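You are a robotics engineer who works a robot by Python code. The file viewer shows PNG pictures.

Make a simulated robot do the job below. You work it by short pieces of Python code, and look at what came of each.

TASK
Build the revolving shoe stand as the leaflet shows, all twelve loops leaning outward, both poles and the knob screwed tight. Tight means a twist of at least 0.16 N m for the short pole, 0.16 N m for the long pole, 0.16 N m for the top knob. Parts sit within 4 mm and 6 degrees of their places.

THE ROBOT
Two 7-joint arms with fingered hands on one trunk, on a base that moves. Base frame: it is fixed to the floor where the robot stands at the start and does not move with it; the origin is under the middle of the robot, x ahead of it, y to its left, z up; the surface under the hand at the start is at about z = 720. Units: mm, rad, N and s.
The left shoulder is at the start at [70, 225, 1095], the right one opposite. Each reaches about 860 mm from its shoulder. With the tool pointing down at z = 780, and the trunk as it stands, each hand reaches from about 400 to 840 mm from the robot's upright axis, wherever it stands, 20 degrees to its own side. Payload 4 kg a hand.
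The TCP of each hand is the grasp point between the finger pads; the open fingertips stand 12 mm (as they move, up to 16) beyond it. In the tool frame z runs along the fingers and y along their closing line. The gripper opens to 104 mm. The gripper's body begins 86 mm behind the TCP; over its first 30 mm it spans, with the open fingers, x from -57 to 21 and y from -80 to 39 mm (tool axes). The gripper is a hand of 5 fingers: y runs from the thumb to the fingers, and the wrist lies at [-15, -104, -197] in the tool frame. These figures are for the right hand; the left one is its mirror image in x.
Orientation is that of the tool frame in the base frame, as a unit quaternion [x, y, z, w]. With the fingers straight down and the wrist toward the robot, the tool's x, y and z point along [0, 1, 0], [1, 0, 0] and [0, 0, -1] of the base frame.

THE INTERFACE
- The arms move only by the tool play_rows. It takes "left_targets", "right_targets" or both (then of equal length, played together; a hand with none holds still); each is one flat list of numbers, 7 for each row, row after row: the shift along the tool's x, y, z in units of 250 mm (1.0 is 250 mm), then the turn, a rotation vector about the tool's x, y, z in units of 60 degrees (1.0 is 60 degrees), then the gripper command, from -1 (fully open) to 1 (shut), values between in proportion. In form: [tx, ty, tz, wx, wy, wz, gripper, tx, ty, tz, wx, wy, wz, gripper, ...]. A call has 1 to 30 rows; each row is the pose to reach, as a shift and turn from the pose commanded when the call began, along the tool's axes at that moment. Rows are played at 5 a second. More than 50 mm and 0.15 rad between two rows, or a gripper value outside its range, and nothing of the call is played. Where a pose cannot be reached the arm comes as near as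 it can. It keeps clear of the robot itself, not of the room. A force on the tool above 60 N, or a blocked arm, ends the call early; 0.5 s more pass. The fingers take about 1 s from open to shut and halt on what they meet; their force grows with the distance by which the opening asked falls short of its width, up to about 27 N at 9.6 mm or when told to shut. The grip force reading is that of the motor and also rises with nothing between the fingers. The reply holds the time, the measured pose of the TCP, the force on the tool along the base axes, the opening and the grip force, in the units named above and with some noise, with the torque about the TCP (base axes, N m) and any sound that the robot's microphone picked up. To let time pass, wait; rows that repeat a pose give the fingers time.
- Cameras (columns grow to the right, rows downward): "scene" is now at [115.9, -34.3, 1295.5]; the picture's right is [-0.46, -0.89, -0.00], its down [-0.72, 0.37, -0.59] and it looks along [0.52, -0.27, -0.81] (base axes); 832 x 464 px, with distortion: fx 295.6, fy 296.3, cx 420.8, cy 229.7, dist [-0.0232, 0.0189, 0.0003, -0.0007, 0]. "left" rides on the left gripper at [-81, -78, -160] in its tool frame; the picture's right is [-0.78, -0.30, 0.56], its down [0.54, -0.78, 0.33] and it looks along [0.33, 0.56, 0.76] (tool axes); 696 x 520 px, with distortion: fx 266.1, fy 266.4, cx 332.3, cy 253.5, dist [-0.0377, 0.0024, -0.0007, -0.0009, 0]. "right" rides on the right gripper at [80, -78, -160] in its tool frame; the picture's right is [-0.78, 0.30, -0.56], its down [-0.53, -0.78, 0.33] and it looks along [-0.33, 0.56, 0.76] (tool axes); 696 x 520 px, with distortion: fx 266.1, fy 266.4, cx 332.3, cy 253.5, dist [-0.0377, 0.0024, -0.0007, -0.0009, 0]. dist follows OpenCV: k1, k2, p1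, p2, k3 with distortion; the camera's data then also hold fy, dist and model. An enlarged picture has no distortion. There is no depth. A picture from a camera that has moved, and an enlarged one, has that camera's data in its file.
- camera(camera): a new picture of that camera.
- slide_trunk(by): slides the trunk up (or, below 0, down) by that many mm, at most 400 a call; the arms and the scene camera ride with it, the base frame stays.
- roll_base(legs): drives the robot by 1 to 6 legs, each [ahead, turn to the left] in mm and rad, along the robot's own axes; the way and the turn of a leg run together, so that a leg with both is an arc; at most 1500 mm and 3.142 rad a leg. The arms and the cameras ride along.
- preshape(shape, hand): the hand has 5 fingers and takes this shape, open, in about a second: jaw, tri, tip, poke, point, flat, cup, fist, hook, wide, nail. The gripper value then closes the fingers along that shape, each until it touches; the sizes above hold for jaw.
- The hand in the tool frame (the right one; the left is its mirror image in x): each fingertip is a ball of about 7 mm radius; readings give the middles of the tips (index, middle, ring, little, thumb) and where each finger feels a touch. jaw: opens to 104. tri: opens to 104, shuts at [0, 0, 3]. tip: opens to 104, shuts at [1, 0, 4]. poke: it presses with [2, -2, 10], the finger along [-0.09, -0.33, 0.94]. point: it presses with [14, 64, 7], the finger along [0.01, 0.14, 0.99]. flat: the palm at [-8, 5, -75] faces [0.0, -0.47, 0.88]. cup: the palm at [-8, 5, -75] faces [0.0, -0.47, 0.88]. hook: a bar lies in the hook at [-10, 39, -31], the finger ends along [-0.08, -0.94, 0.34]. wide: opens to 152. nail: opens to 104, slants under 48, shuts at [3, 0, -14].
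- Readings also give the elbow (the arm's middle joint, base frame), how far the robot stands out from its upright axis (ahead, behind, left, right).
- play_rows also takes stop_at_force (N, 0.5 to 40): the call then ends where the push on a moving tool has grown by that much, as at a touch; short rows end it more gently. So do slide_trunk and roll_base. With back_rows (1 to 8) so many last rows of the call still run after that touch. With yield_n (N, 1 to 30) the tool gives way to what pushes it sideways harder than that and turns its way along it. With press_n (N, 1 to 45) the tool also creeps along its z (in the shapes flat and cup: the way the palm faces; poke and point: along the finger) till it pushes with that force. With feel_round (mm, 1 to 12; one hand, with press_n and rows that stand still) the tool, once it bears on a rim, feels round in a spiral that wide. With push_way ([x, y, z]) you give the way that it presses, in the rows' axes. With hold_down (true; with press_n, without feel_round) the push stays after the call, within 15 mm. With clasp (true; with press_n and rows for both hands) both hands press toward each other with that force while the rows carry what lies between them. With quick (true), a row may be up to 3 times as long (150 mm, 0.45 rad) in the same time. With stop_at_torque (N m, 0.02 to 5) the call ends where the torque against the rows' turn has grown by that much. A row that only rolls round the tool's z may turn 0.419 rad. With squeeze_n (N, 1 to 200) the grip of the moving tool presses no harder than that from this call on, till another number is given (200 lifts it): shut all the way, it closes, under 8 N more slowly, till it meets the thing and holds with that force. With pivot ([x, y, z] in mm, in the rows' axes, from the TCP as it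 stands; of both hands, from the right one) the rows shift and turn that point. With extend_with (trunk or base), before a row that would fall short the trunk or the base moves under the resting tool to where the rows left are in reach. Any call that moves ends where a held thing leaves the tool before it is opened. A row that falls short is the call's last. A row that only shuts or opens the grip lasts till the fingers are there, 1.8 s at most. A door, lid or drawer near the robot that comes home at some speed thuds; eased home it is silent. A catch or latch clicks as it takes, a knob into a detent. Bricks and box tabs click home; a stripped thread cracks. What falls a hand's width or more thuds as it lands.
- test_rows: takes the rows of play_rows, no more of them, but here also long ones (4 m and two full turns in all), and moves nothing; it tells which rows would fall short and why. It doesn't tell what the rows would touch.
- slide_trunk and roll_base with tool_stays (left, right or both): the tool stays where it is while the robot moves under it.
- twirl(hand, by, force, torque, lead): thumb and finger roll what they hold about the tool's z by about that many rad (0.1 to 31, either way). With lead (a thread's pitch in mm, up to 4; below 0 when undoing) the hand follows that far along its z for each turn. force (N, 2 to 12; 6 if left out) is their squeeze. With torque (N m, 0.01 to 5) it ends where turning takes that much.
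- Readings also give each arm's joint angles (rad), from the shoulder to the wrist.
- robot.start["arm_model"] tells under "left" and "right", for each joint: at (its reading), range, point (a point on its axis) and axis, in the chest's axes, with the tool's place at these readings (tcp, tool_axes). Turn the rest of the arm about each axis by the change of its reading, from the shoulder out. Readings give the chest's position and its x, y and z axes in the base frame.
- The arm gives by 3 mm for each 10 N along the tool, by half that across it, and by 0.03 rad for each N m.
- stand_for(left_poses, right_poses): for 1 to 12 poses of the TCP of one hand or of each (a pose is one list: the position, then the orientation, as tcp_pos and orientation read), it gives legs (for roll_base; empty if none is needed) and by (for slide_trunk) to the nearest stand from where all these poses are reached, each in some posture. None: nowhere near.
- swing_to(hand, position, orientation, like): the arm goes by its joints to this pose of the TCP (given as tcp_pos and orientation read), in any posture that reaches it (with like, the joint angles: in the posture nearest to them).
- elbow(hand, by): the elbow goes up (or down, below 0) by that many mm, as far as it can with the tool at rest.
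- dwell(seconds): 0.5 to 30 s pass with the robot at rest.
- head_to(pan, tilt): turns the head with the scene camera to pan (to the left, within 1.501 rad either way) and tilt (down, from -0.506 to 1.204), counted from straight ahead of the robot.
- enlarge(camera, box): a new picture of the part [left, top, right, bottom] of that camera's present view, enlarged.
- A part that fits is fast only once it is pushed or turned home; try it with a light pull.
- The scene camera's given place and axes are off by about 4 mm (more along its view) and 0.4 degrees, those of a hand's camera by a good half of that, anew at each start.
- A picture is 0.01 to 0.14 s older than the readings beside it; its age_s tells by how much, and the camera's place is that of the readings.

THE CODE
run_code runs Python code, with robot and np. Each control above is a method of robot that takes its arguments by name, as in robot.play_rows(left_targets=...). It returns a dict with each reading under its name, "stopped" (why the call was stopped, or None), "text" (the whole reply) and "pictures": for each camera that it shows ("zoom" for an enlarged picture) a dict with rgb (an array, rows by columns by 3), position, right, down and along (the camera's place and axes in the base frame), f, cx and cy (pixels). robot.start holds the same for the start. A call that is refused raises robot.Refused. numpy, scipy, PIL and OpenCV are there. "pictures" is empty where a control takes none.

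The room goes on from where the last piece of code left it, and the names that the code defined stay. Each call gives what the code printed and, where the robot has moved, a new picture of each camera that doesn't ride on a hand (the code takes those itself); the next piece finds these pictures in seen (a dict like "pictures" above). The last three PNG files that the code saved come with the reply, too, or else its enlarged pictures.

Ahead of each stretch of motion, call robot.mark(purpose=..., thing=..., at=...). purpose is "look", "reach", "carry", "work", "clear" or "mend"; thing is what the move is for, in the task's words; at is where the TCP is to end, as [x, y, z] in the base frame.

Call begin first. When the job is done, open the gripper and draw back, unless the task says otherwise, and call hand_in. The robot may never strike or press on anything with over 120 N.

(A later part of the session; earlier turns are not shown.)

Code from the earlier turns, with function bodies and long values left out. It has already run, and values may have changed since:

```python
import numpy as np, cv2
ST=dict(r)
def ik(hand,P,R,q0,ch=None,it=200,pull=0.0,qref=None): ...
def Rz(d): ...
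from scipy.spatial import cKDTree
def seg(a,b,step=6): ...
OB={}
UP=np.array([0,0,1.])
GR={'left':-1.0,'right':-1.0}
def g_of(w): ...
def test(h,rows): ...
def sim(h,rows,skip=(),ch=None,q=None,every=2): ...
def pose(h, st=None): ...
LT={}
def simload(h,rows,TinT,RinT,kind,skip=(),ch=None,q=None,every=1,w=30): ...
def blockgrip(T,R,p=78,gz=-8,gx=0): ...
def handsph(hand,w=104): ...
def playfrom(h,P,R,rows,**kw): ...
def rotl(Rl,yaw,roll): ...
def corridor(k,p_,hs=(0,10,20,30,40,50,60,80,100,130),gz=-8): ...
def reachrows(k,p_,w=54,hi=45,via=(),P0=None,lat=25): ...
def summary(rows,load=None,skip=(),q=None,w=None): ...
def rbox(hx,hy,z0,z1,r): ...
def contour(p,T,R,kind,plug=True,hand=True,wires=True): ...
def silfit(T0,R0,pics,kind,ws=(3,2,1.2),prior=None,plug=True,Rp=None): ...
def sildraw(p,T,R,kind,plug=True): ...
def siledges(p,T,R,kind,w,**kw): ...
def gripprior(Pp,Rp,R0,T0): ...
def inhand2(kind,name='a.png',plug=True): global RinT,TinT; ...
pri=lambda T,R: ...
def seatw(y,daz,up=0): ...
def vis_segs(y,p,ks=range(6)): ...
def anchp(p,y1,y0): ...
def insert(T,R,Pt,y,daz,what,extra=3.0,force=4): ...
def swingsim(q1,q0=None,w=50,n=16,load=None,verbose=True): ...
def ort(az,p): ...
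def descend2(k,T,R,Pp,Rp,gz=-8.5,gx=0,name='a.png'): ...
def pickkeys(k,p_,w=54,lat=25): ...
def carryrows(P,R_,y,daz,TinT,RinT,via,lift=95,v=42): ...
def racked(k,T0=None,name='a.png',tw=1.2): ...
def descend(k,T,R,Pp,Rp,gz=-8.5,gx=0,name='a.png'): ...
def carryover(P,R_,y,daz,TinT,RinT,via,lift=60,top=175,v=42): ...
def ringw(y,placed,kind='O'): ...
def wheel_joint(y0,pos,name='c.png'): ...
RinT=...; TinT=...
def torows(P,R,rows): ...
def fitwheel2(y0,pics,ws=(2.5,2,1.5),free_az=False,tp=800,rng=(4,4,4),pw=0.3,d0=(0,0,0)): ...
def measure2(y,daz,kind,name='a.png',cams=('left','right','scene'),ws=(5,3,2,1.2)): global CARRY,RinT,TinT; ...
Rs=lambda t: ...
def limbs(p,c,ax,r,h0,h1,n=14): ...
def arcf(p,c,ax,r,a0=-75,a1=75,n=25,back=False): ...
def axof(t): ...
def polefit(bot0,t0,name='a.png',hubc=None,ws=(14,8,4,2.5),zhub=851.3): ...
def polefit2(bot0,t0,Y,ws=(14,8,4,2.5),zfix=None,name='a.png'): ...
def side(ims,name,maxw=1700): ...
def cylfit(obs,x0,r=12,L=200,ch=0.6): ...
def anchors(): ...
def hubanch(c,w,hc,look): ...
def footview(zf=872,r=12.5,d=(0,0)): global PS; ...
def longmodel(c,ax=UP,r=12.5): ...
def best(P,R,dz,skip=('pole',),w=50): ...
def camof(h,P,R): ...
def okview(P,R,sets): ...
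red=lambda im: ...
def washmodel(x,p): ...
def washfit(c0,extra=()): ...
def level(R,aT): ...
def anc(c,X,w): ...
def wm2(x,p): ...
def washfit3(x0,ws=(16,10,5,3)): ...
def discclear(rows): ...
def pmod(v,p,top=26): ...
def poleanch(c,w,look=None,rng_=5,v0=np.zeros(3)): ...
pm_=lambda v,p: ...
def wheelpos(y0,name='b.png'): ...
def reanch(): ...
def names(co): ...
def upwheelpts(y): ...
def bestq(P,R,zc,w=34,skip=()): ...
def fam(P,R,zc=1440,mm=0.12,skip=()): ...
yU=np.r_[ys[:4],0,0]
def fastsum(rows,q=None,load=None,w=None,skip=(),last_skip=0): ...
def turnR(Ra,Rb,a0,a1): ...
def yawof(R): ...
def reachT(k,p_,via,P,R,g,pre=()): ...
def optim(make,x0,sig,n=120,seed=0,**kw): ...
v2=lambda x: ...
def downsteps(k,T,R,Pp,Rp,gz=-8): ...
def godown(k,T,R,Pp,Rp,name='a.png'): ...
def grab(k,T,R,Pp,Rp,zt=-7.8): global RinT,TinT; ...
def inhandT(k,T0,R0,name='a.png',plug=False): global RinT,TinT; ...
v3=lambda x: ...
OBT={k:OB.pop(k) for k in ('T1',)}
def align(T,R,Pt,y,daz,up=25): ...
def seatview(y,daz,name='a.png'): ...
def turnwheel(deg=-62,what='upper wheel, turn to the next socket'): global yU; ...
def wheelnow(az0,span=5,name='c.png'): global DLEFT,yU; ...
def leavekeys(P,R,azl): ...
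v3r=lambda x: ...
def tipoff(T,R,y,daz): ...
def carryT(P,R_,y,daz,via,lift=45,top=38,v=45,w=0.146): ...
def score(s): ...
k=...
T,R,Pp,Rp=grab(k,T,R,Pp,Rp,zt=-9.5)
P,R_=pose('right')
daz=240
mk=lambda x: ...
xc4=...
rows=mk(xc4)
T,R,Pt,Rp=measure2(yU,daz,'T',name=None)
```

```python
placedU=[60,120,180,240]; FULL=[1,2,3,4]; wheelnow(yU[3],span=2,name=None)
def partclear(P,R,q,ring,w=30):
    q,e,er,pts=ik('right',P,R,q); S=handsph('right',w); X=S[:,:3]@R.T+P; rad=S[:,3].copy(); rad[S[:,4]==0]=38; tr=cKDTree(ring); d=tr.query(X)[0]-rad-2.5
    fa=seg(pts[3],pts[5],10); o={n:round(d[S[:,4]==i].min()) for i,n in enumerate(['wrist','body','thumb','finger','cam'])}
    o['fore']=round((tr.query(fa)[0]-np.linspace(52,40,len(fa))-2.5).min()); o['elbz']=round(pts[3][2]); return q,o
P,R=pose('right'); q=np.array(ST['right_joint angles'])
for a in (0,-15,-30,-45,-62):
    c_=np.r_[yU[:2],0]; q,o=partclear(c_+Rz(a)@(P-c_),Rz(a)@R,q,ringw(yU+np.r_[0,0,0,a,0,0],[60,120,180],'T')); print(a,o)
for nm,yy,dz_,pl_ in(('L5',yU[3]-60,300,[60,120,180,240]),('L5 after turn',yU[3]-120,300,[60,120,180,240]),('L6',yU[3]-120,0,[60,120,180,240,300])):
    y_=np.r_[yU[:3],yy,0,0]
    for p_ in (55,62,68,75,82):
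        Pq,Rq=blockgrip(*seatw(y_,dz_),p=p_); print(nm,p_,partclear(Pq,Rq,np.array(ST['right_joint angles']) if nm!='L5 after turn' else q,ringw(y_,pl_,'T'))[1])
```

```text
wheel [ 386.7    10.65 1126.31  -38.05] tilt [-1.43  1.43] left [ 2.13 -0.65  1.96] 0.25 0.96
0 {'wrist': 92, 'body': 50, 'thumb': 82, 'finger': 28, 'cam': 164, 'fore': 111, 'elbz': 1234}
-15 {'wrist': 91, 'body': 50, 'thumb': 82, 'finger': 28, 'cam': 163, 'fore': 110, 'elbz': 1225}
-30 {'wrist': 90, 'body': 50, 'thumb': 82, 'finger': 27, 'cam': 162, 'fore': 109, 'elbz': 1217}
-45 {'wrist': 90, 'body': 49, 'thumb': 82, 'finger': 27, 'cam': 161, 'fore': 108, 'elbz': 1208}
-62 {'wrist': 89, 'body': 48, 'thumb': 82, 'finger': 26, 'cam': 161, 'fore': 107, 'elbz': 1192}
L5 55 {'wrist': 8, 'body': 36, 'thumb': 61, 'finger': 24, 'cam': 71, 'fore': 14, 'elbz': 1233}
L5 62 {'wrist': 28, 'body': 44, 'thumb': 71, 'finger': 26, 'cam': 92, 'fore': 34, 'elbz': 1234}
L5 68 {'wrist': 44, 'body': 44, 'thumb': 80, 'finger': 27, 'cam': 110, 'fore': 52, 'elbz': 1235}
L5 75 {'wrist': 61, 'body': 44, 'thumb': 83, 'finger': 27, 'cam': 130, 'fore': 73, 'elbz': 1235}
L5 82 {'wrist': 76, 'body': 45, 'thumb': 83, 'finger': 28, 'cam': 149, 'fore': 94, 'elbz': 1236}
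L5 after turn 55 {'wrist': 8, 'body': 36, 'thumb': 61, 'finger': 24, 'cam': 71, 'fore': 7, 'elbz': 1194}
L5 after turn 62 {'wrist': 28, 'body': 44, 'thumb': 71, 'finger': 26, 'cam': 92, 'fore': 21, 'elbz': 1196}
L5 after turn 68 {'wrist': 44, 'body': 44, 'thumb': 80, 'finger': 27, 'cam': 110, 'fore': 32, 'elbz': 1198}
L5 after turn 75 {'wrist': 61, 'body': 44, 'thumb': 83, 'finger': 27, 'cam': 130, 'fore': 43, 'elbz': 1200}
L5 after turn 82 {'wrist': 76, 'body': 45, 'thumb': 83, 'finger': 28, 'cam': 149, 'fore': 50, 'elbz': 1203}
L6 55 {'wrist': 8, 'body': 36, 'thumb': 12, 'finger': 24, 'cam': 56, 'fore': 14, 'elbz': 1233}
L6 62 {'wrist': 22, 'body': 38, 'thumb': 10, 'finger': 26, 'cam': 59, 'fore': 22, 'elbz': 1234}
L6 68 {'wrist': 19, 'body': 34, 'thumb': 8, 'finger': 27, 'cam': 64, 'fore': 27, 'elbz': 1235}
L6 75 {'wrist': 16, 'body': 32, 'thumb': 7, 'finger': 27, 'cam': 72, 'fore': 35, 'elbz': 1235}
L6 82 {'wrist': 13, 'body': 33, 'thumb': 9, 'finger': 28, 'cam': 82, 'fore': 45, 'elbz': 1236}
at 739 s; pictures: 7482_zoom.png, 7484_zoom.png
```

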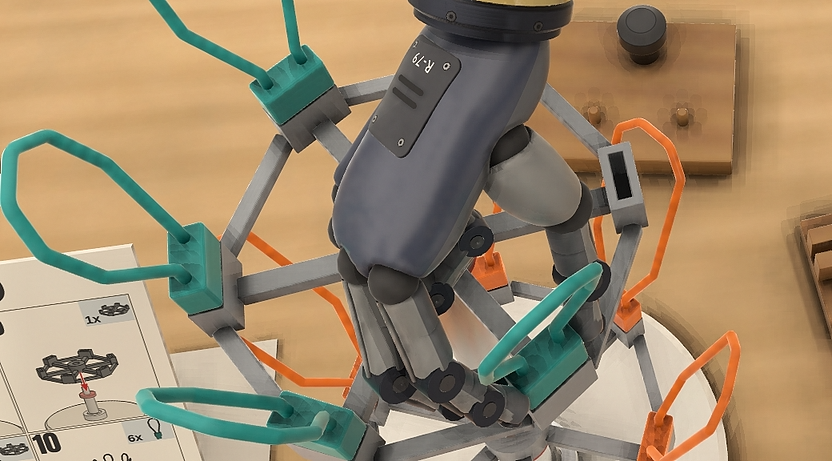

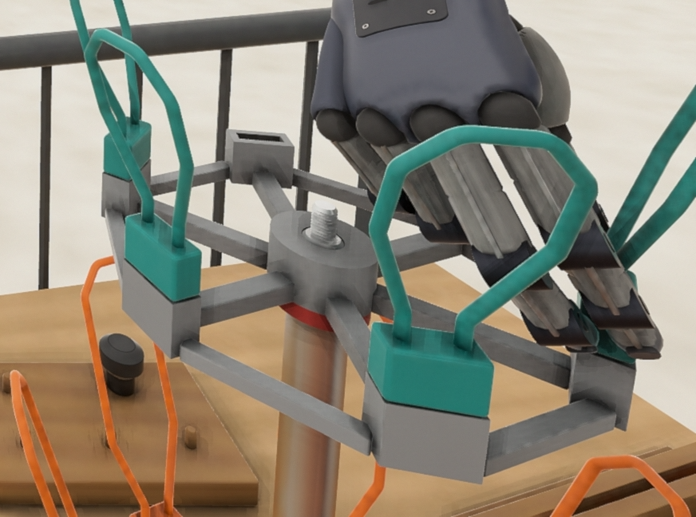

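```python
if turnwheel(-62):
    wheelnow(yU[3]-60)
    P,R=pose('right'); azl=yU[3]+240; k='T5'; pk=68
    mk=lambda x:reachT(k,pk,v3r(x),P,R,GR['right'],pre=leavekeys(P,R,azl))
    xr5=optim(mk,[400,-85,1225,0.14,440,-200,1080,0.41,340,-320,940,0.8],[22,22,22,.08]*3,n=200,last_skip=4,first_skip=3)
    rows=mk(xr5); sim('right',rows,every=2); Pg,Rg=blockgrip(*LT[k],p=pk); t_=test('right',rows+[(Pg+UP*20,Rg,0),(Pg,Rg,0)])
```

```text
{'pen': 0.0, 'L': 90, 'n': 11, 'err': np.float64(0.0), 'marg': 0.3, 'hand': (22, 'pole', 'finger', 0), 'load': (999,), 'dq': np.float64(0.13), 'q': array([ 0.55,  0.45, -0.99,  2.21,  0.87, -1.25,  0.65]), 'elb': array([ 242., -351., 1188.])}
every row is in reach
right fingertips at the last pose, as now bent (base frame): [[327.0, 91.0, 1144.0], [338.0, 81.0, 1138.0], [357.0, 31.0, 1190.0], [366.0, 22.0, 1189.0], [304.0, 54.0, 1142.0]]
  ! right joints allow a turn about the tool's z of: [2.094, -3.665]
right t 743.5 [ 319.79   68.57 1144.04] yaw 47.6 z [-0.352, 0.316, -0.881] F [-0.4, -0.5, -0.4] T [0.02, -0.01, 0.01] w 34.3 f 0.1 
    q [0.539, 0.445, -0.984, 2.217, 0.853, -1.25, 0.644] elb [238.1, -346.3, 1189.1] chest [-0.3, -0.3, 1441.6]
    right joints allow a turn about the tool's z of [2.094, -3.665]
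wheel [ 386.96   10.58 1126.32  -99.76] tilt [1.74 1.63] left [ 2.15 -0.45  2.2 ] 0.24 0.96
[391.67, -128.14, 1292.01, 0.09, 461.5, -184.22, 1114.41, 0.37, 370.89, -359.03, 982.75, 0.78] {'pen': 0.11, 'L': 847, 'n': 27, 'err': np.float64(0.0), 'marg': 0.17, 'hand': (42, 'ringU', 'finger', 4), 'load': (999,), 'dq': np.float64(0.18), 'q': array([-0.45,  0.27, -0.06,  1.61, -0.59, -1.12,  2.31]), 'elb': array([ -47., -312., 1146.])} 36
0 [ 324.   65. 1158.] e0 [ 0.57  0.45 -0.96  2.23  0.89 -1.28  0.66] [ 247. -350. 1191.] [(5, 'ringU', 'thumb'), (21, 'wheelU', 'finger')]
2 [ 347.   25. 1208.] e0 [ 0.65  0.53 -0.83  2.29  1.06 -1.35  0.68] [ 262. -376. 1218.] [(47, 'ringU', 'finger'), (48, 'pole', 'finger')]
4 [ 368.  -49. 1248.] e0 [ 0.66  0.73 -0.62  2.34  1.26 -1.37  0.68] [ 243. -435. 1253.] [(42, 'ringU', 'finger'), (88, 'pole', 'finger')]
6 [ 391. -115. 1274.] e0 [ 0.62  0.92 -0.44  2.33  1.42 -1.34  0.64] [ 210. -481. 1285.] [(49, 'ringU', 'finger'), (76, 'wall', 'upper')]
8 [ 416. -148. 1230.] e0 [ 0.42  1.01 -0.39  2.33  1.22 -1.2   0.74] [ 166. -499. 1284.] [(43, 'ringU', 'finger'), (47, 'wall', 'upper')]
10 [ 442. -169. 1163.] e0 [ 0.22  0.98 -0.41  2.29  0.86 -1.09  0.95] [ 135. -494. 1261.] [(44, 'wall', 'upper'), (83, 'wheelU', 'thumb')]
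12 [ 450. -199. 1109.] e0 [ 0.03  0.93 -0.38  2.27  0.52 -1.06  1.18] [ 100. -483. 1238.] [(46, 'wall', 'upper'), (99, 'wheelU', 'thumb')]
14 [ 432. -241. 1072.] e0 [-0.19  0.88 -0.29  2.28  0.25 -1.08  1.41] [  53. -475. 1227.] [(42, 'wall', 'upper'), (109, 'ring', 'thumb')]
16 [ 409. -285. 1038.] e0 [-0.37  0.79 -0.2   2.26  0.03 -1.12  1.6 ] [   7. -457. 1216.] [(48, 'wall', 'upper'), (138, 'ring', 'thumb')]
18 [ 386. -329. 1005.] e0 [-0.48  0.67 -0.13  2.21 -0.15 -1.17  1.76] [ -28. -429. 1202.] [(66, 'wall', 'upper'), (128, 'T5', 'finger')]
20 [ 354. -364.  970.] e0 [-0.55  0.54 -0.09  2.13 -0.31 -1.22  1.91] [ -56. -393. 1188.] [(76, 'T5', 'finger'), (94, 'wall', 'upper')]
22 [ 310. -384.  929.] e0 [-0.59  0.39 -0.06  2.04 -0.46 -1.26  2.08] [ -80. -350. 1176.] [(45, 'T5', 'finger'), (70, 'T6', 'finger')]
24 [ 297. -408.  860.] e0 [-0.5   0.29 -0.04  1.76 -0.54 -1.2   2.24] [ -61. -319. 1154.] [(20, 'T5', 'finger'), (25, 'T6', 'finger')]
26 [ 297. -409.  823.] e0 [-0.45  0.27 -0.06  1.61 -0.59 -1.12  2.31] [ -47. -312. 1146.] [(13, 'T5', 'finger'), (20, 'T6', 'finger')]
every row is in reach
right fingertips at the last pose, as now bent (base frame): [[322.0, -435.0, 777.0], [306.0, -433.0, 771.0], [274.0, -397.0, 820.0], [262.0, -393.0, 822.0], [321.0, -386.0, 775.0]]
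at 744 s; pictures: scene, c.png
```

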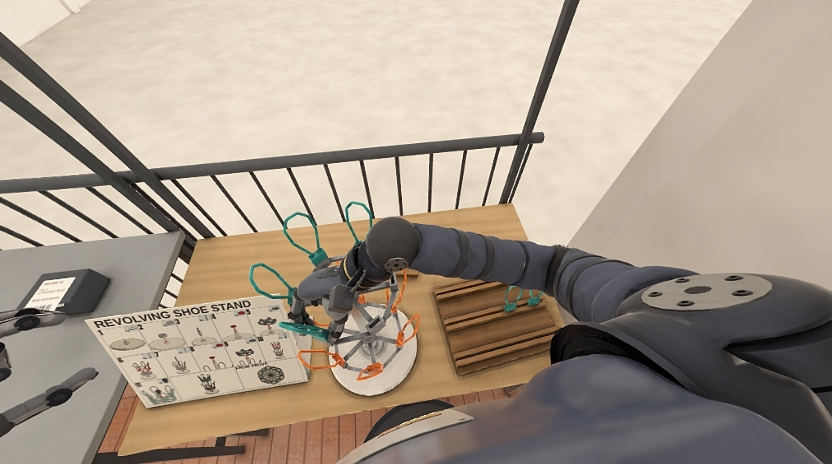

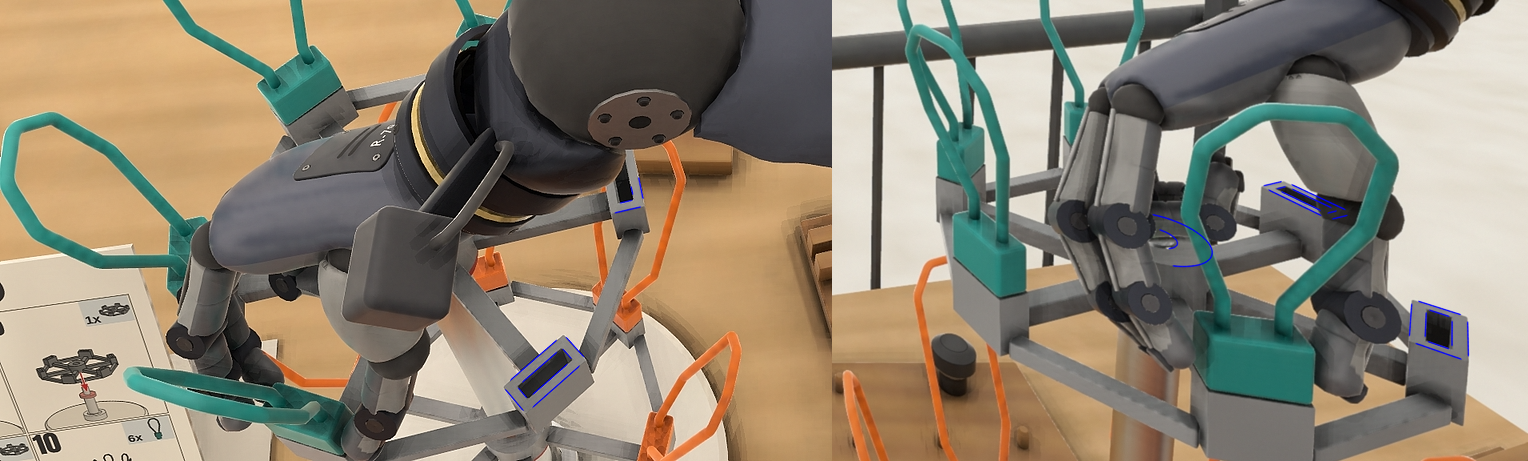

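```python
robot.mark(purpose='reach',thing='teal loop 5',at=[float(v) for v in Pg])
r=playfrom('right',P,R,[(P,R,g_of(42))]+rows); T,R,Pp,Rp=racked(k,name=None); wheelnow(yU[3],span=3)
if not r['stopped']:
    o=godown(k,T,R,Pp,Rp)
    if o: T,R,Pp,Rp=o
```

```text
! right joints allow a turn about the tool's z of: [3.665, -3.665]
right t 749.9 [ 299.14 -408.85  823.24] yaw -98.7 z [0.372, -0.054, -0.927] F [-1.0, -1.0, 0.1] T [-0.02, -0.01, 0.0] w 52.9 f 0.2 
    q [-0.449, 0.269, -0.061, 1.614, -0.581, -1.117, 2.306] elb [-44.8, -314.1, 1143.9] chest [0.1, 0.9, 1440.7]
    right joints allow a turn about the tool's z of [3.665, -3.665]
dT [-1.91 -1.85 -0.04] dR [ 0.22  0.42 -0.25] 0.18 [148, 135] [-0.08  0.29] 
tips [[-5.8, -32.2, 39.1], [-22.5, -31.9, 33.5], [-14.7, 36.4, 37.0]]
wheel [ 386.67   10.48 1126.84  -98.85] tilt [1.54 1.8 ] left [1.97 0.32 1.99] 0.24 0.98
d [ 14.   -3.7 -44.5] clear [np.float64(8.0), np.float64(8.3), np.float64(7.0), np.float64(3.5), np.float64(2.0)]
  ! right joints allow a turn about the tool's z of: [3.491, -3.84]
right t 752.2 [ 311.9  -410.36  778.12] yaw -98.7 z [0.372, -0.055, -0.927] F [0.6, -0.8, 0.3] T [-0.03, 0.02, -0.01] w 41.0 f 0.1 
    q [-0.34, 0.251, -0.093, 1.386, -0.632, -1.018, 2.389] elb [-14.6, -303.9, 1131.3] chest [0.4, 1.0, 1440.5]
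    right_touch [None, [-13.6, 25.7, 11.7], None, None, None]
    right joints allow a turn about the tool's z of [3.491, -3.84]
dT [0.73 0.31 0.5 ] dR [-0.04  0.36  0.04] 0.2 [126, 105] [-0.1   0.14] 
tips [[7.4, -25.5, -6.3], [-9.5, -26.8, -12.8], [-1.9, 28.2, -7.8]]
at 752 s; pictures: scene, c.png, a.png
```

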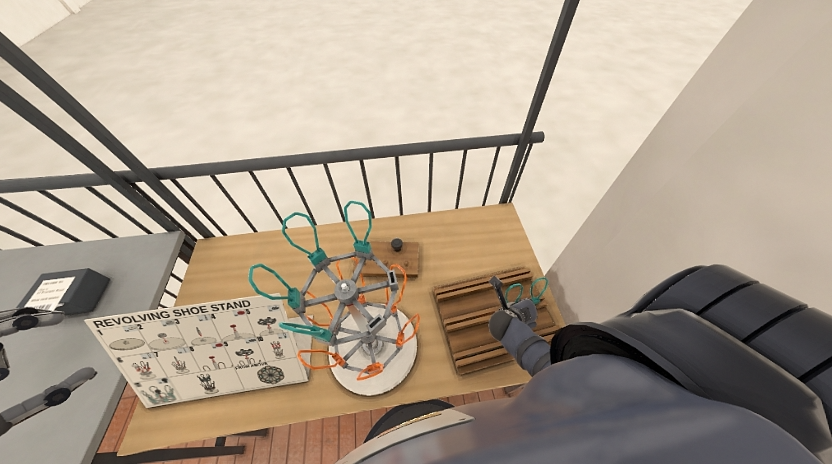

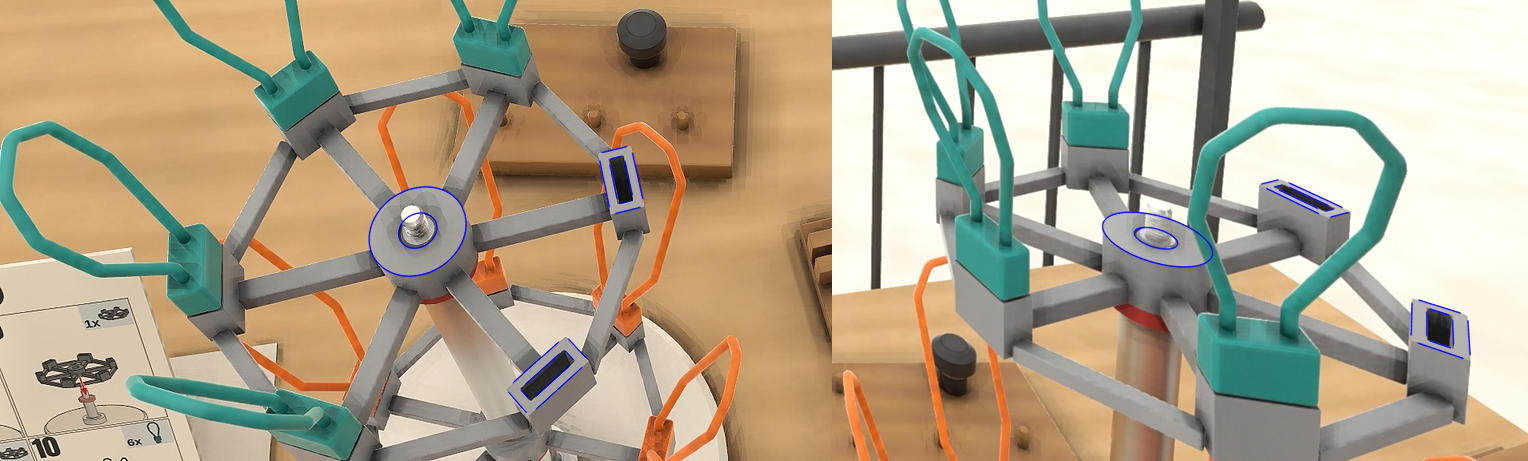

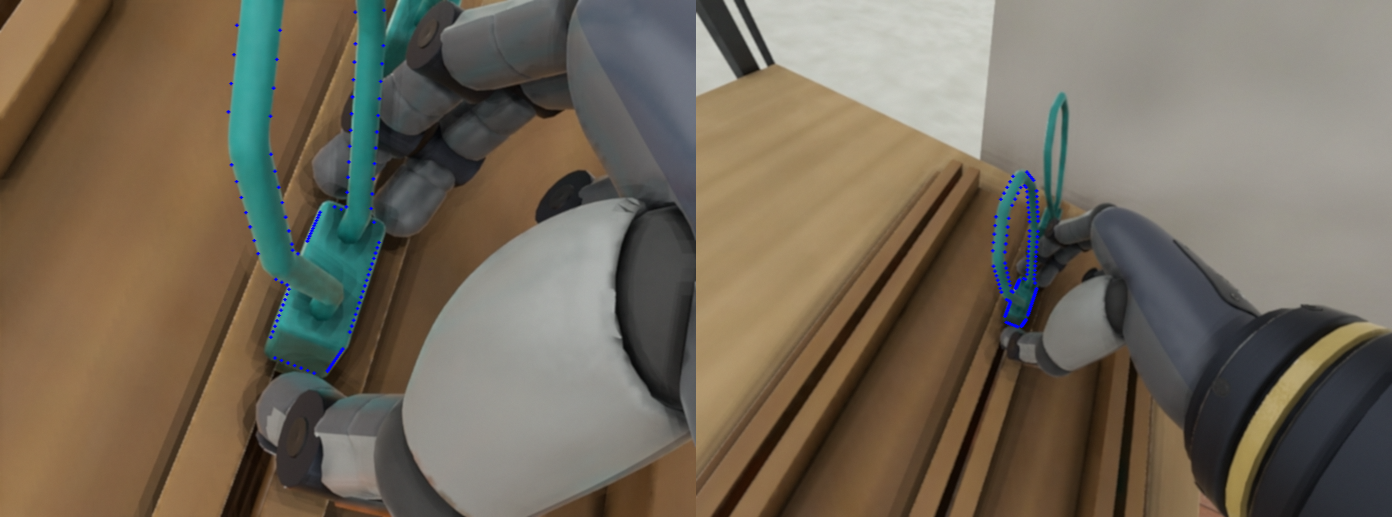

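```python
T,R,Pp,Rp=grab(k,T,R,Pp,Rp,zt=-8.3)
OBT[k]=OB.pop(k); P,R_=pose('right'); daz=300
mk=lambda x:carryT(P,R_,yU,daz,v3(x))
xc5=optim(mk,[350,-330,930,0.12,440,-190,1110,0.4,385,-120,1270,0.81],[18,18,18,.05]*3,n=220,load=(TinT,RinT,'T'),w=28,skip=('railM',),last_skip=3,first_skip=2)
rows=mk(xc5); q=simload('right',rows,TinT,RinT,'T',every=2,w=28,skip=('railM',)); t_=test('right',rows)
```

```text
corr [ 1.4 -0.6  0.6]
  ! right joints allow a turn about the tool's z of: [3.491, -3.84]
right t 753.9 [ 312.29 -411.8   779.2 ] yaw -98.8 z [0.371, -0.056, -0.927] F [-0.3, 0.0, 0.5] T [0.0, 0.02, -0.07] w 28.0 f 10.1 
    q [-0.342, 0.253, -0.089, 1.393, -0.627, -1.021, 2.384] elb [-18.8, -306.7, 1135.5] chest [0.2, 0.9, 1440.5]
    right_touch [[8.5, 16.6, 4.0], [-5.0, 17.8, 5.0], None, None, [0.8, -14.2, 2.5]]
    right joints allow a turn about the tool's z of [3.491, -3.84]
[[9.0, 22.8, 3.8], [-8.8, 20.9, 3.2], [-25.0, -7.7, -61.5], [-35.8, -6.9, -67.9], [0.5, -19.3, 2.0]]
dT [ 0.73 -2.27  0.71] dR [-0.22 -0.01  3.94] 0.17 [105, 86, 113] [-0.14 -0.01 -0.03] 
tips [[5.7, -20.8, -6.1], [-10.8, -17.7, -12.2], [0.1, 21.8, -7.3]]
[361.5, -330.42, 956.66, 0.14, 454.48, -176.4, 1133.28, 0.47, 354.3, -118.82, 1235.76, 0.86] {'pen': 0.01, 'L': 724, 'n': 29, 'err': np.float64(0.0), 'marg': 0.2, 'hand': (43, 'T6', 'finger', 2), 'load': (50, 'wheelU', 19), 'dq': np.float64(0.16), 'q': array([ 0.81,  0.44, -0.93,  1.97,  1.66, -1.67, -0.35]), 'elb': array([ 303., -347., 1238.])} 50
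0 [ 312. -412.  794.] e0 [-0.37  0.26 -0.08  1.46 -0.6  -1.05  2.35] [ -22. -308. 1136.] (17, 'T6', 'finger') ((25, 'T6'), 756)
2 [ 325. -390.  859.] e0 [-0.46  0.32 -0.1   1.75 -0.53 -1.16  2.18] [ -46. -327. 1150.] (43, 'T6', 'finger') ((56, 'T6'), 822)
4 [ 352. -346.  930.] e0 [-0.49  0.43 -0.15  2.02 -0.42 -1.21  1.96] [ -51. -359. 1166.] (108, 'T6', 'finger') ((113, 'T6'), 892)
6 [ 376. -307.  984.] e0 [-0.46  0.56 -0.2   2.18 -0.27 -1.23  1.76] [ -33. -396. 1179.] (97, 'wall', 'upper') ((166, 'ring'), 946)
8 [ 398. -269. 1027.] e0 [-0.37  0.7  -0.24  2.27 -0.07 -1.21  1.58] [   1. -432. 1195.] (71, 'wall', 'upper') ((132, 'ring'), 989)
10 [ 421. -232. 1069.] e0 [-0.2   0.82 -0.3   2.32  0.2  -1.18  1.39] [  49. -460. 1212.] (55, 'wall', 'upper') ((102, 'ring'), 1032)
12 [ 441. -196. 1111.] e0 [ 0.04  0.89 -0.38  2.3   0.5  -1.16  1.16] [ 103. -475. 1229.] (54, 'wall', 'upper') ((84, 'ring'), 1073)
14 [ 442. -172. 1143.] e0 [ 0.22  0.95 -0.44  2.27  0.82 -1.12  0.89] [ 136. -487. 1251.] (52, 'wall', 'upper') ((64, 'ringU'), 1105)
16 [ 424. -159. 1165.] e0 [ 0.33  1.01 -0.47  2.24  1.12 -1.1   0.6 ] [ 152. -496. 1272.] (46, 'wall', 'upper') ((54, 'ringU'), 1127)
18 [ 403. -147. 1186.] e0 [ 0.44  1.   -0.51  2.21  1.38 -1.18  0.31] [ 172. -494. 1280.] (48, 'ringU', 'finger') ((53, 'wheelU'), 1148)
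20 [ 383. -135. 1207.] e0 [ 0.57  0.94 -0.55  2.16  1.57 -1.32  0.08] [ 200. -482. 1279.] (46, 'ringU', 'finger') ((51, 'wheelU'), 1169)
22 [ 362. -121. 1226.] e0 [ 0.69  0.84 -0.61  2.12  1.7  -1.49 -0.08] [ 234. -460. 1276.] (45, 'ringU', 'finger') ((62, 'wheelU'), 1188)
24 [ 336.  -80. 1230.] e0 [ 0.79  0.67 -0.73  2.09  1.74 -1.61 -0.16] [ 276. -415. 1264.] (63, 'ringU', 'body') ((65, 'wheelU'), 1192)
26 [ 309.  -25. 1216.] e0 [ 0.85  0.46 -0.88  2.02  1.7  -1.67 -0.23] [ 310. -353. 1250.] (51, 'ringU', 'finger') ((47, 'wheelU'), 1178)
28 [ 307.  -22. 1183.] e0 [ 0.81  0.44 -0.93  1.97  1.66 -1.67 -0.35] [ 303. -347. 1238.] (36, 'ringU', 'finger') ((14, 'wheelU'), 1145)
every row is in reach
right fingertips at the last pose, as now bent (base frame): [[292.0, -4.0, 1181.0], [308.0, 0.0, 1175.0], [355.0, -13.0, 1228.0], [367.0, -9.0, 1229.0], [312.0, -40.0, 1181.0]]
at 754 s; pictures: scene, a.png
```

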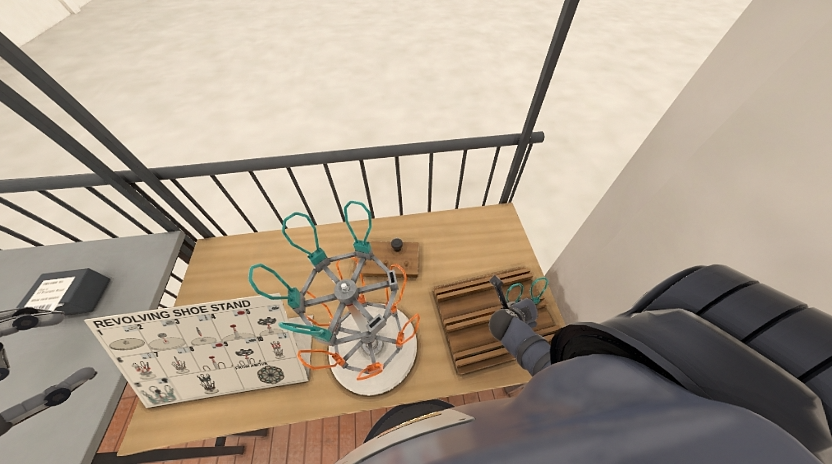

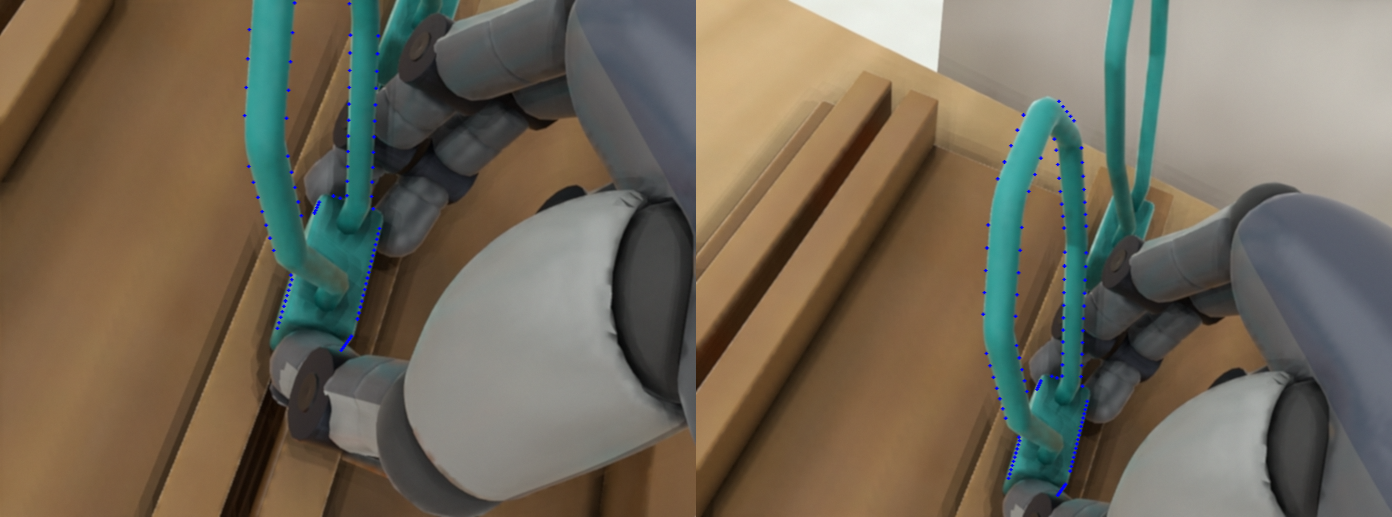

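```python
robot.mark(purpose='carry',thing='teal loop 5',at=[float(v) for v in rows[-1][0]-UP*35])
r=playfrom('right',P,R_,[(P+UP*5,R_,1)]+rows)
if not r['stopped']: T,R,Pt,Rp=measure2(yU,daz,'T')
```

```text
! right joints allow a turn about the tool's z of: [3.665, -2.618]
right t 760.4 [ 306.42  -21.28 1180.63] yaw 107.7 z [-0.384, -0.15, -0.911] F [-0.2, -0.3, -1.0] T [0.0, 0.01, 0.0] w 26.0 f 10.3 
    q [0.801, 0.431, -0.93, 1.963, 1.655, -1.674, -0.36] elb [302.6, -344.8, 1235.1] chest [-0.0, -0.2, 1441.0]
    right_touch [[8.7, 16.9, 3.6], [-4.7, 17.7, 9.7], None, None, [0.7, -13.0, 3.5]]
    right joints allow a turn about the tool's z of [3.665, -2.618]
left [ 2.12 -0.07  1.56 -0.06] [-0.02 -0.07] 0.26 0.92 | right [-0.57  0.08 -0.06  0.04] [ 0. -0.] 0.26 0.97 | scene [ 0.08  0.07 -0.   -0.05] [ 0.   -0.01] 0.24 0.93 | 
loop dT [ 0.68 -0.69 -1.8 ] dR [ 1.49 -2.35  0.96] 0.15 [101, 44, 81, 100, 115] [-0.34 -0.06  0.03 -0.28 -0.05]
TIP (radial,tangential,up) [2.85 0.46 9.08] rot [ 1.48 -2.28  1.4 ]
at 760 s; pictures: scene, a.png, b.png
```

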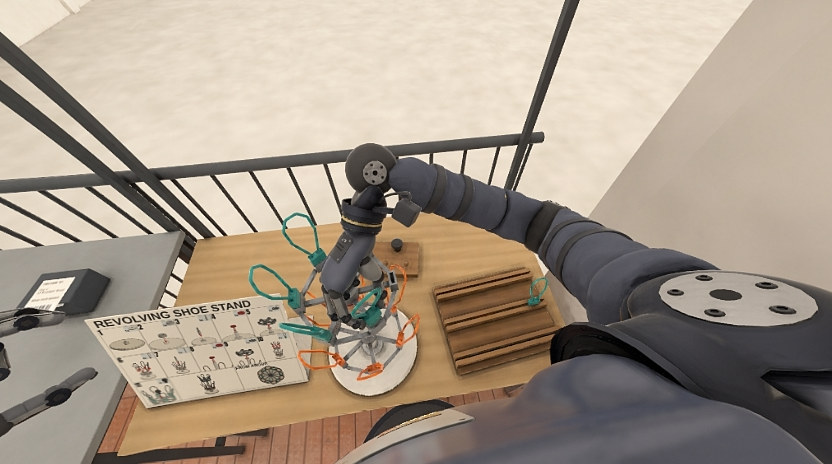

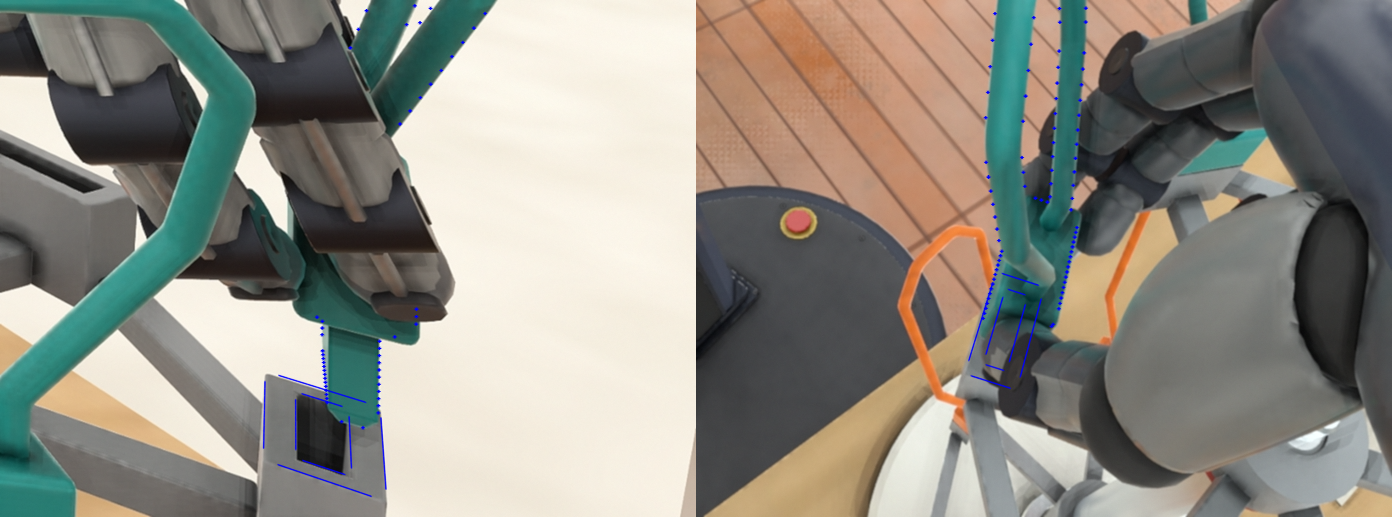

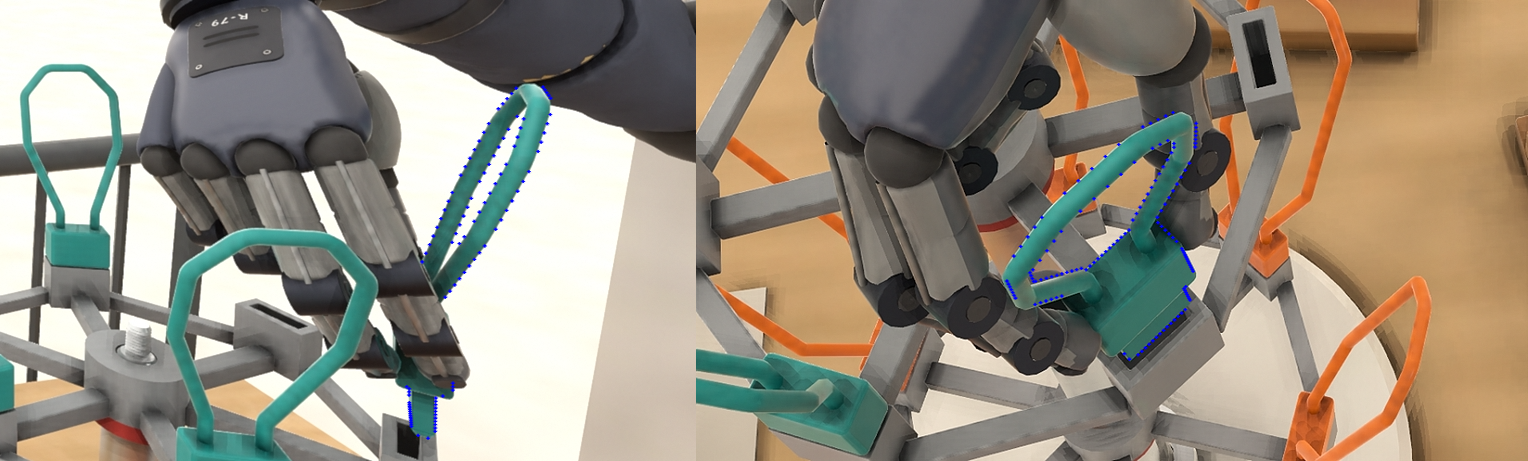

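```python
r=align(T,R,Pt,yU,daz); T,R,Pt,Rp=measure2(yU,daz,'T',name=None)
if np.abs(tipoff(T,R,yU,daz)[:2]).max()<1.5:
    r=insert(T,R,Pt,yU,daz,'teal loop 5 into its socket',extra=5,force=3); seatview(yU,daz)
placedU=[60,120,180,240,300]; FULL=[1,2,3,4,5]
P,R=pose('right'); q=np.array(ST['right_joint angles'])
for a in (0,-15,-30,-45,-62):
    c_=np.r_[yU[:2],0]; q,o=partclear(c_+Rz(a)@(P-c_),Rz(a)@R,q,ringw(yU+np.r_[0,0,0,a,0,0],[60,120,180,240],'T')); print(a,o)
```

```text
! right joints allow a turn about the tool's z of: [3.665, -2.793]
right t 761.2 [ 307.95  -22.5  1175.65] yaw 106.2 z [-0.365, -0.109, -0.925] F [-0.3, 0.3, -0.1] T [0.0, 0.02, -0.02] w 26.0 f 9.8 
    q [0.773, 0.461, -0.913, 1.99, 1.632, -1.639, -0.382] elb [294.2, -353.0, 1232.1] chest [-0.2, -0.2, 1441.0]
    right_touch [[8.7, 16.4, 3.8], [-4.5, 17.8, 9.9], None, None, [0.5, -12.8, 2.9]]
    right joints allow a turn about the tool's z of [3.665, -2.793]
left [ 2.25 -0.27  1.48 -0.07] [-0.02 -0.03] 0.25 0.94 | right [-0.67  1.64 -1.65 -0.03] [ 0. -0.] 0.26 0.98 | scene [ 0.04 -0.01 -0.03 -0.08] [ 0.01 -0.01] 0.25 0.98 | 
loop dT [-0.22  0.15 -0.91] dR [ 0.46  0.12 -0.11] 0.14 [96, 45, 77, 100, 110] [-0.23 -0.03 -0.01 -0.24 -0.1 ]
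TIP (radial,tangential,up) [0.59 2.2  4.42] rot [ 0.56 -0.3  -0.16]
0 {'wrist': 61, 'body': 60, 'thumb': 88, 'finger': 36, 'cam': 137, 'fore': 82, 'elbz': 1233}
-15 {'wrist': 60, 'body': 58, 'thumb': 88, 'finger': 37, 'cam': 135, 'fore': 80, 'elbz': 1224}
-30 {'wrist': 58, 'body': 57, 'thumb': 86, 'finger': 38, 'cam': 134, 'fore': 75, 'elbz': 1215}
-45 {'wrist': 57, 'body': 55, 'thumb': 85, 'finger': 39, 'cam': 132, 'fore': 66, 'elbz': 1205}
-62 {'wrist': 55, 'body': 54, 'thumb': 84, 'finger': 39, 'cam': 131, 'fore': 51, 'elbz': 1190}
at 761 s; pictures: scene, 7871_zoom.png, 7873_zoom.png, 7876_zoom.png
```

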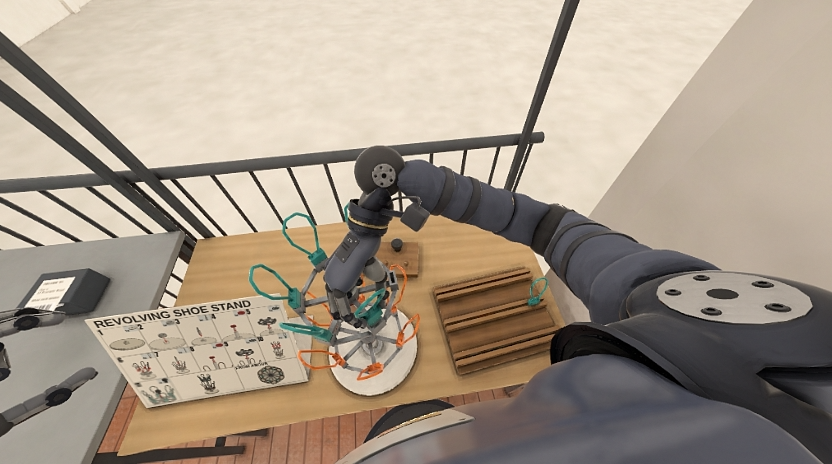

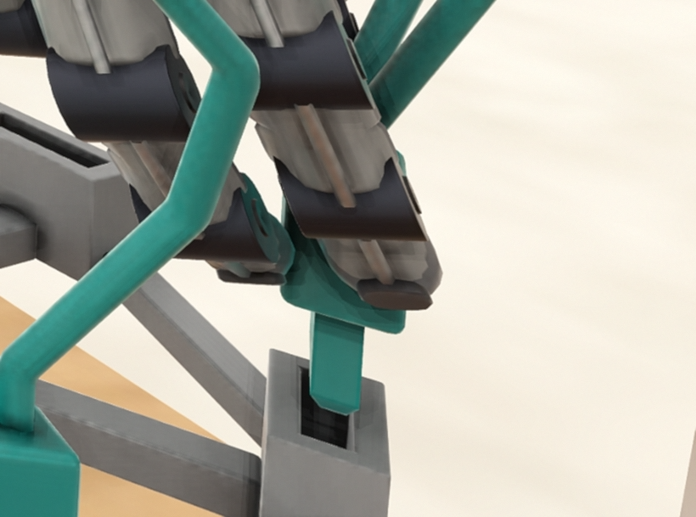

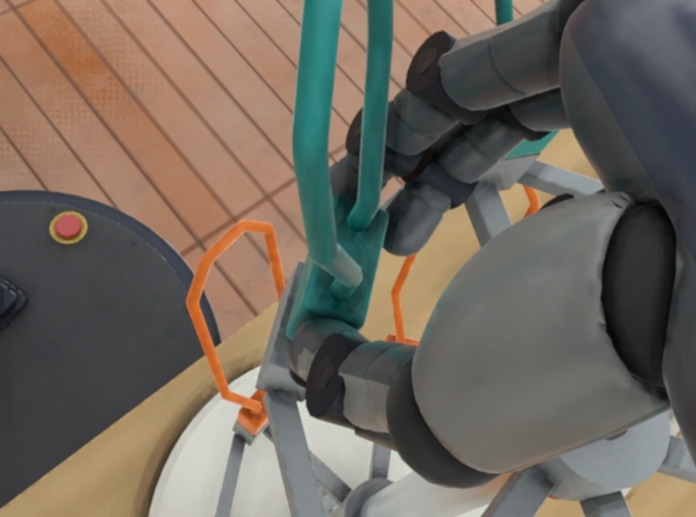

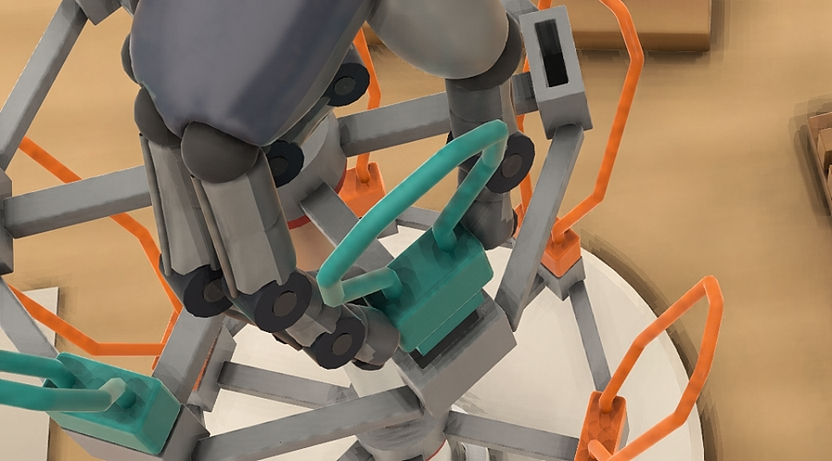

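```python
FULL=[1,2,3,4]
r=align(T,R,Pt,yU,daz,up=24.5); T,R,Pt,Rp=measure2(yU,daz,'T',name=None)
if np.abs(tipoff(T,R,yU,daz)[:2]).max()<1.5:
    r=insert(T,R,Pt,yU,daz,'teal loop 5 into its socket',extra=5,force=3); seatview(yU,daz)
```

```text
Traceback (most recent call last):
  File "code307", line 2, in <module>
    r=align(T,R,Pt,yU,daz,up=24.5); T,R,Pt,Rp=measure2(yU,daz,'T',name=None)
  File "code277", line 3, in align
    return rel('right',[(d*[0.7,0.7,0.3],1,rv*0.7),(d*[1,1,0.8],1,rv),(d,1,rv)])
  File "code58", line 12, in rel
    r=upd(robot.play_rows(**{h+'_targets':[float(x) for x in out]},**kw)); GR[h]=steps[-1][1]; brief(r,[h]); return r
          ~~~~~~~~~~~~~~~^^^^^^^^^^^^^^^^^^^^^^^^^^^^^^^^^^^^^^^^^^^^^^^
Refused: row 1 steps farther than a row can; nothing moved
at 761 s; pictures: scene
```

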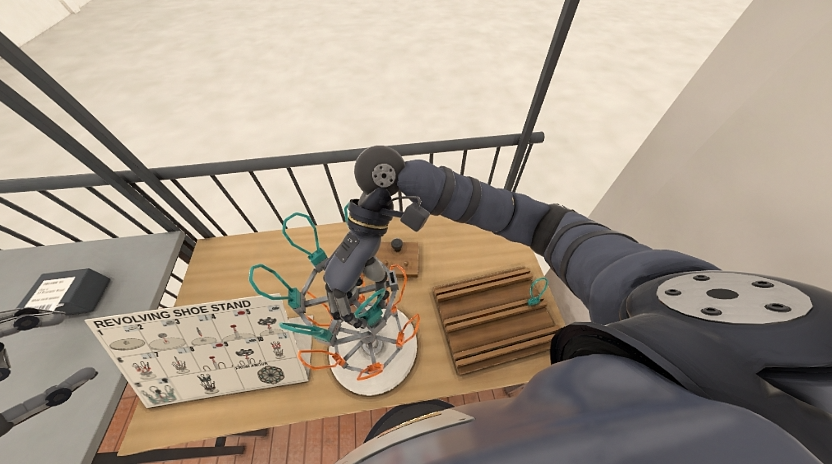

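```python
T,R,Pt,Rp=measure2(yU,daz,'T',name=None)
if np.abs(tipoff(T,R,yU,daz)[:2]).max()<4:
    r=align(T,R,Pt,yU,daz,up=24.5); T,R,Pt,Rp=measure2(yU,daz,'T',name=None)
    if np.abs(tipoff(T,R,yU,daz)[:2]).max()<1.5:
        r=insert(T,R,Pt,yU,daz,'teal loop 5 into its socket',extra=5,force=3); seatview(yU,daz)
```

```text
left [ 2.23 -0.19  1.54 -0.07] [-0.02 -0.05] 0.28 0.94 | right [-0.7   1.66 -1.67 -0.01] [ 0. -0.] 0.28 0.95 | scene [ 0.03 -0.01 -0.02 -0.08] [ 0.01 -0.01] 0.23 0.99 | 
loop dT [ 0.05 -0.05 -0.05] dR [ 0.09 -0.01 -0.03] 0.14 [98, 44, 77, 98, 112] [-0.25 -0.06 -0.   -0.24 -0.11]
TIP (radial,tangential,up) [0.63 2.24 4.4 ] rot [ 0.65 -0.31 -0.19]
  ! right joints allow a turn about the tool's z of: [3.665, -2.793]
right t 762.2 [ 307.66  -21.28 1173.77] yaw 106.2 z [-0.359, -0.098, -0.928] F [-0.3, 0.0, -0.5] T [-0.01, -0.02, -0.01] w 26.1 f 9.7 
    q [0.766, 0.461, -0.913, 1.993, 1.627, -1.628, -0.393] elb [293.3, -352.5, 1232.7] chest [-0.2, -0.5, 1441.0]
    right_touch [[7.9, 16.9, 3.8], [-5.1, 17.7, 7.9], None, None, [0.5, -14.1, 3.5]]
    right joints allow a turn about the tool's z of [3.665, -2.793]
left [ 2.31 -0.37  1.37 -0.07] [ 0.01 -0.03] 0.26 0.96 | right [-0.26  0.85 -1.34 -0.01] [ 0. -0.] 0.25 0.97 | scene [ 0.04 -0.02 -0.06 -0.09] [ 0.01 -0.01] 0.21 0.97 | 
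loop dT [-0.68  0.68 -0.03] dR [-0.65 -1.8   0.67] 0.17 [96, 42, 70, 95, 119] [-0.25 -0.03  0.14 -0.3  -0.1 ]
TIP (radial,tangential,up) [0.45 0.17 2.75] rot [-0.47 -1.54  0.5 ]
  ! right joints allow a turn about the tool's z of: [2.967, -2.793]
right t 764.4 [ 305.98  -21.99 1146.71] yaw 105.8 z [-0.336, -0.093, -0.937] F [-0.2, -0.5, 0.6] T [0.04, 0.01, -0.01] w 26.1 f 10.4 
    q [0.716, 0.48, -0.939, 1.993, 1.559, -1.583, -0.445] elb [276.0, -358.7, 1223.2] chest [-0.5, -0.5, 1441.0]
    right_touch [[8.2, 16.4, 4.1], [-4.6, 17.0, 8.2], None, None, [0.5, -14.1, 2.8]]
    right joints allow a turn about the tool's z of [2.967, -2.793]
at 764 s; pictures: scene, a.png
```

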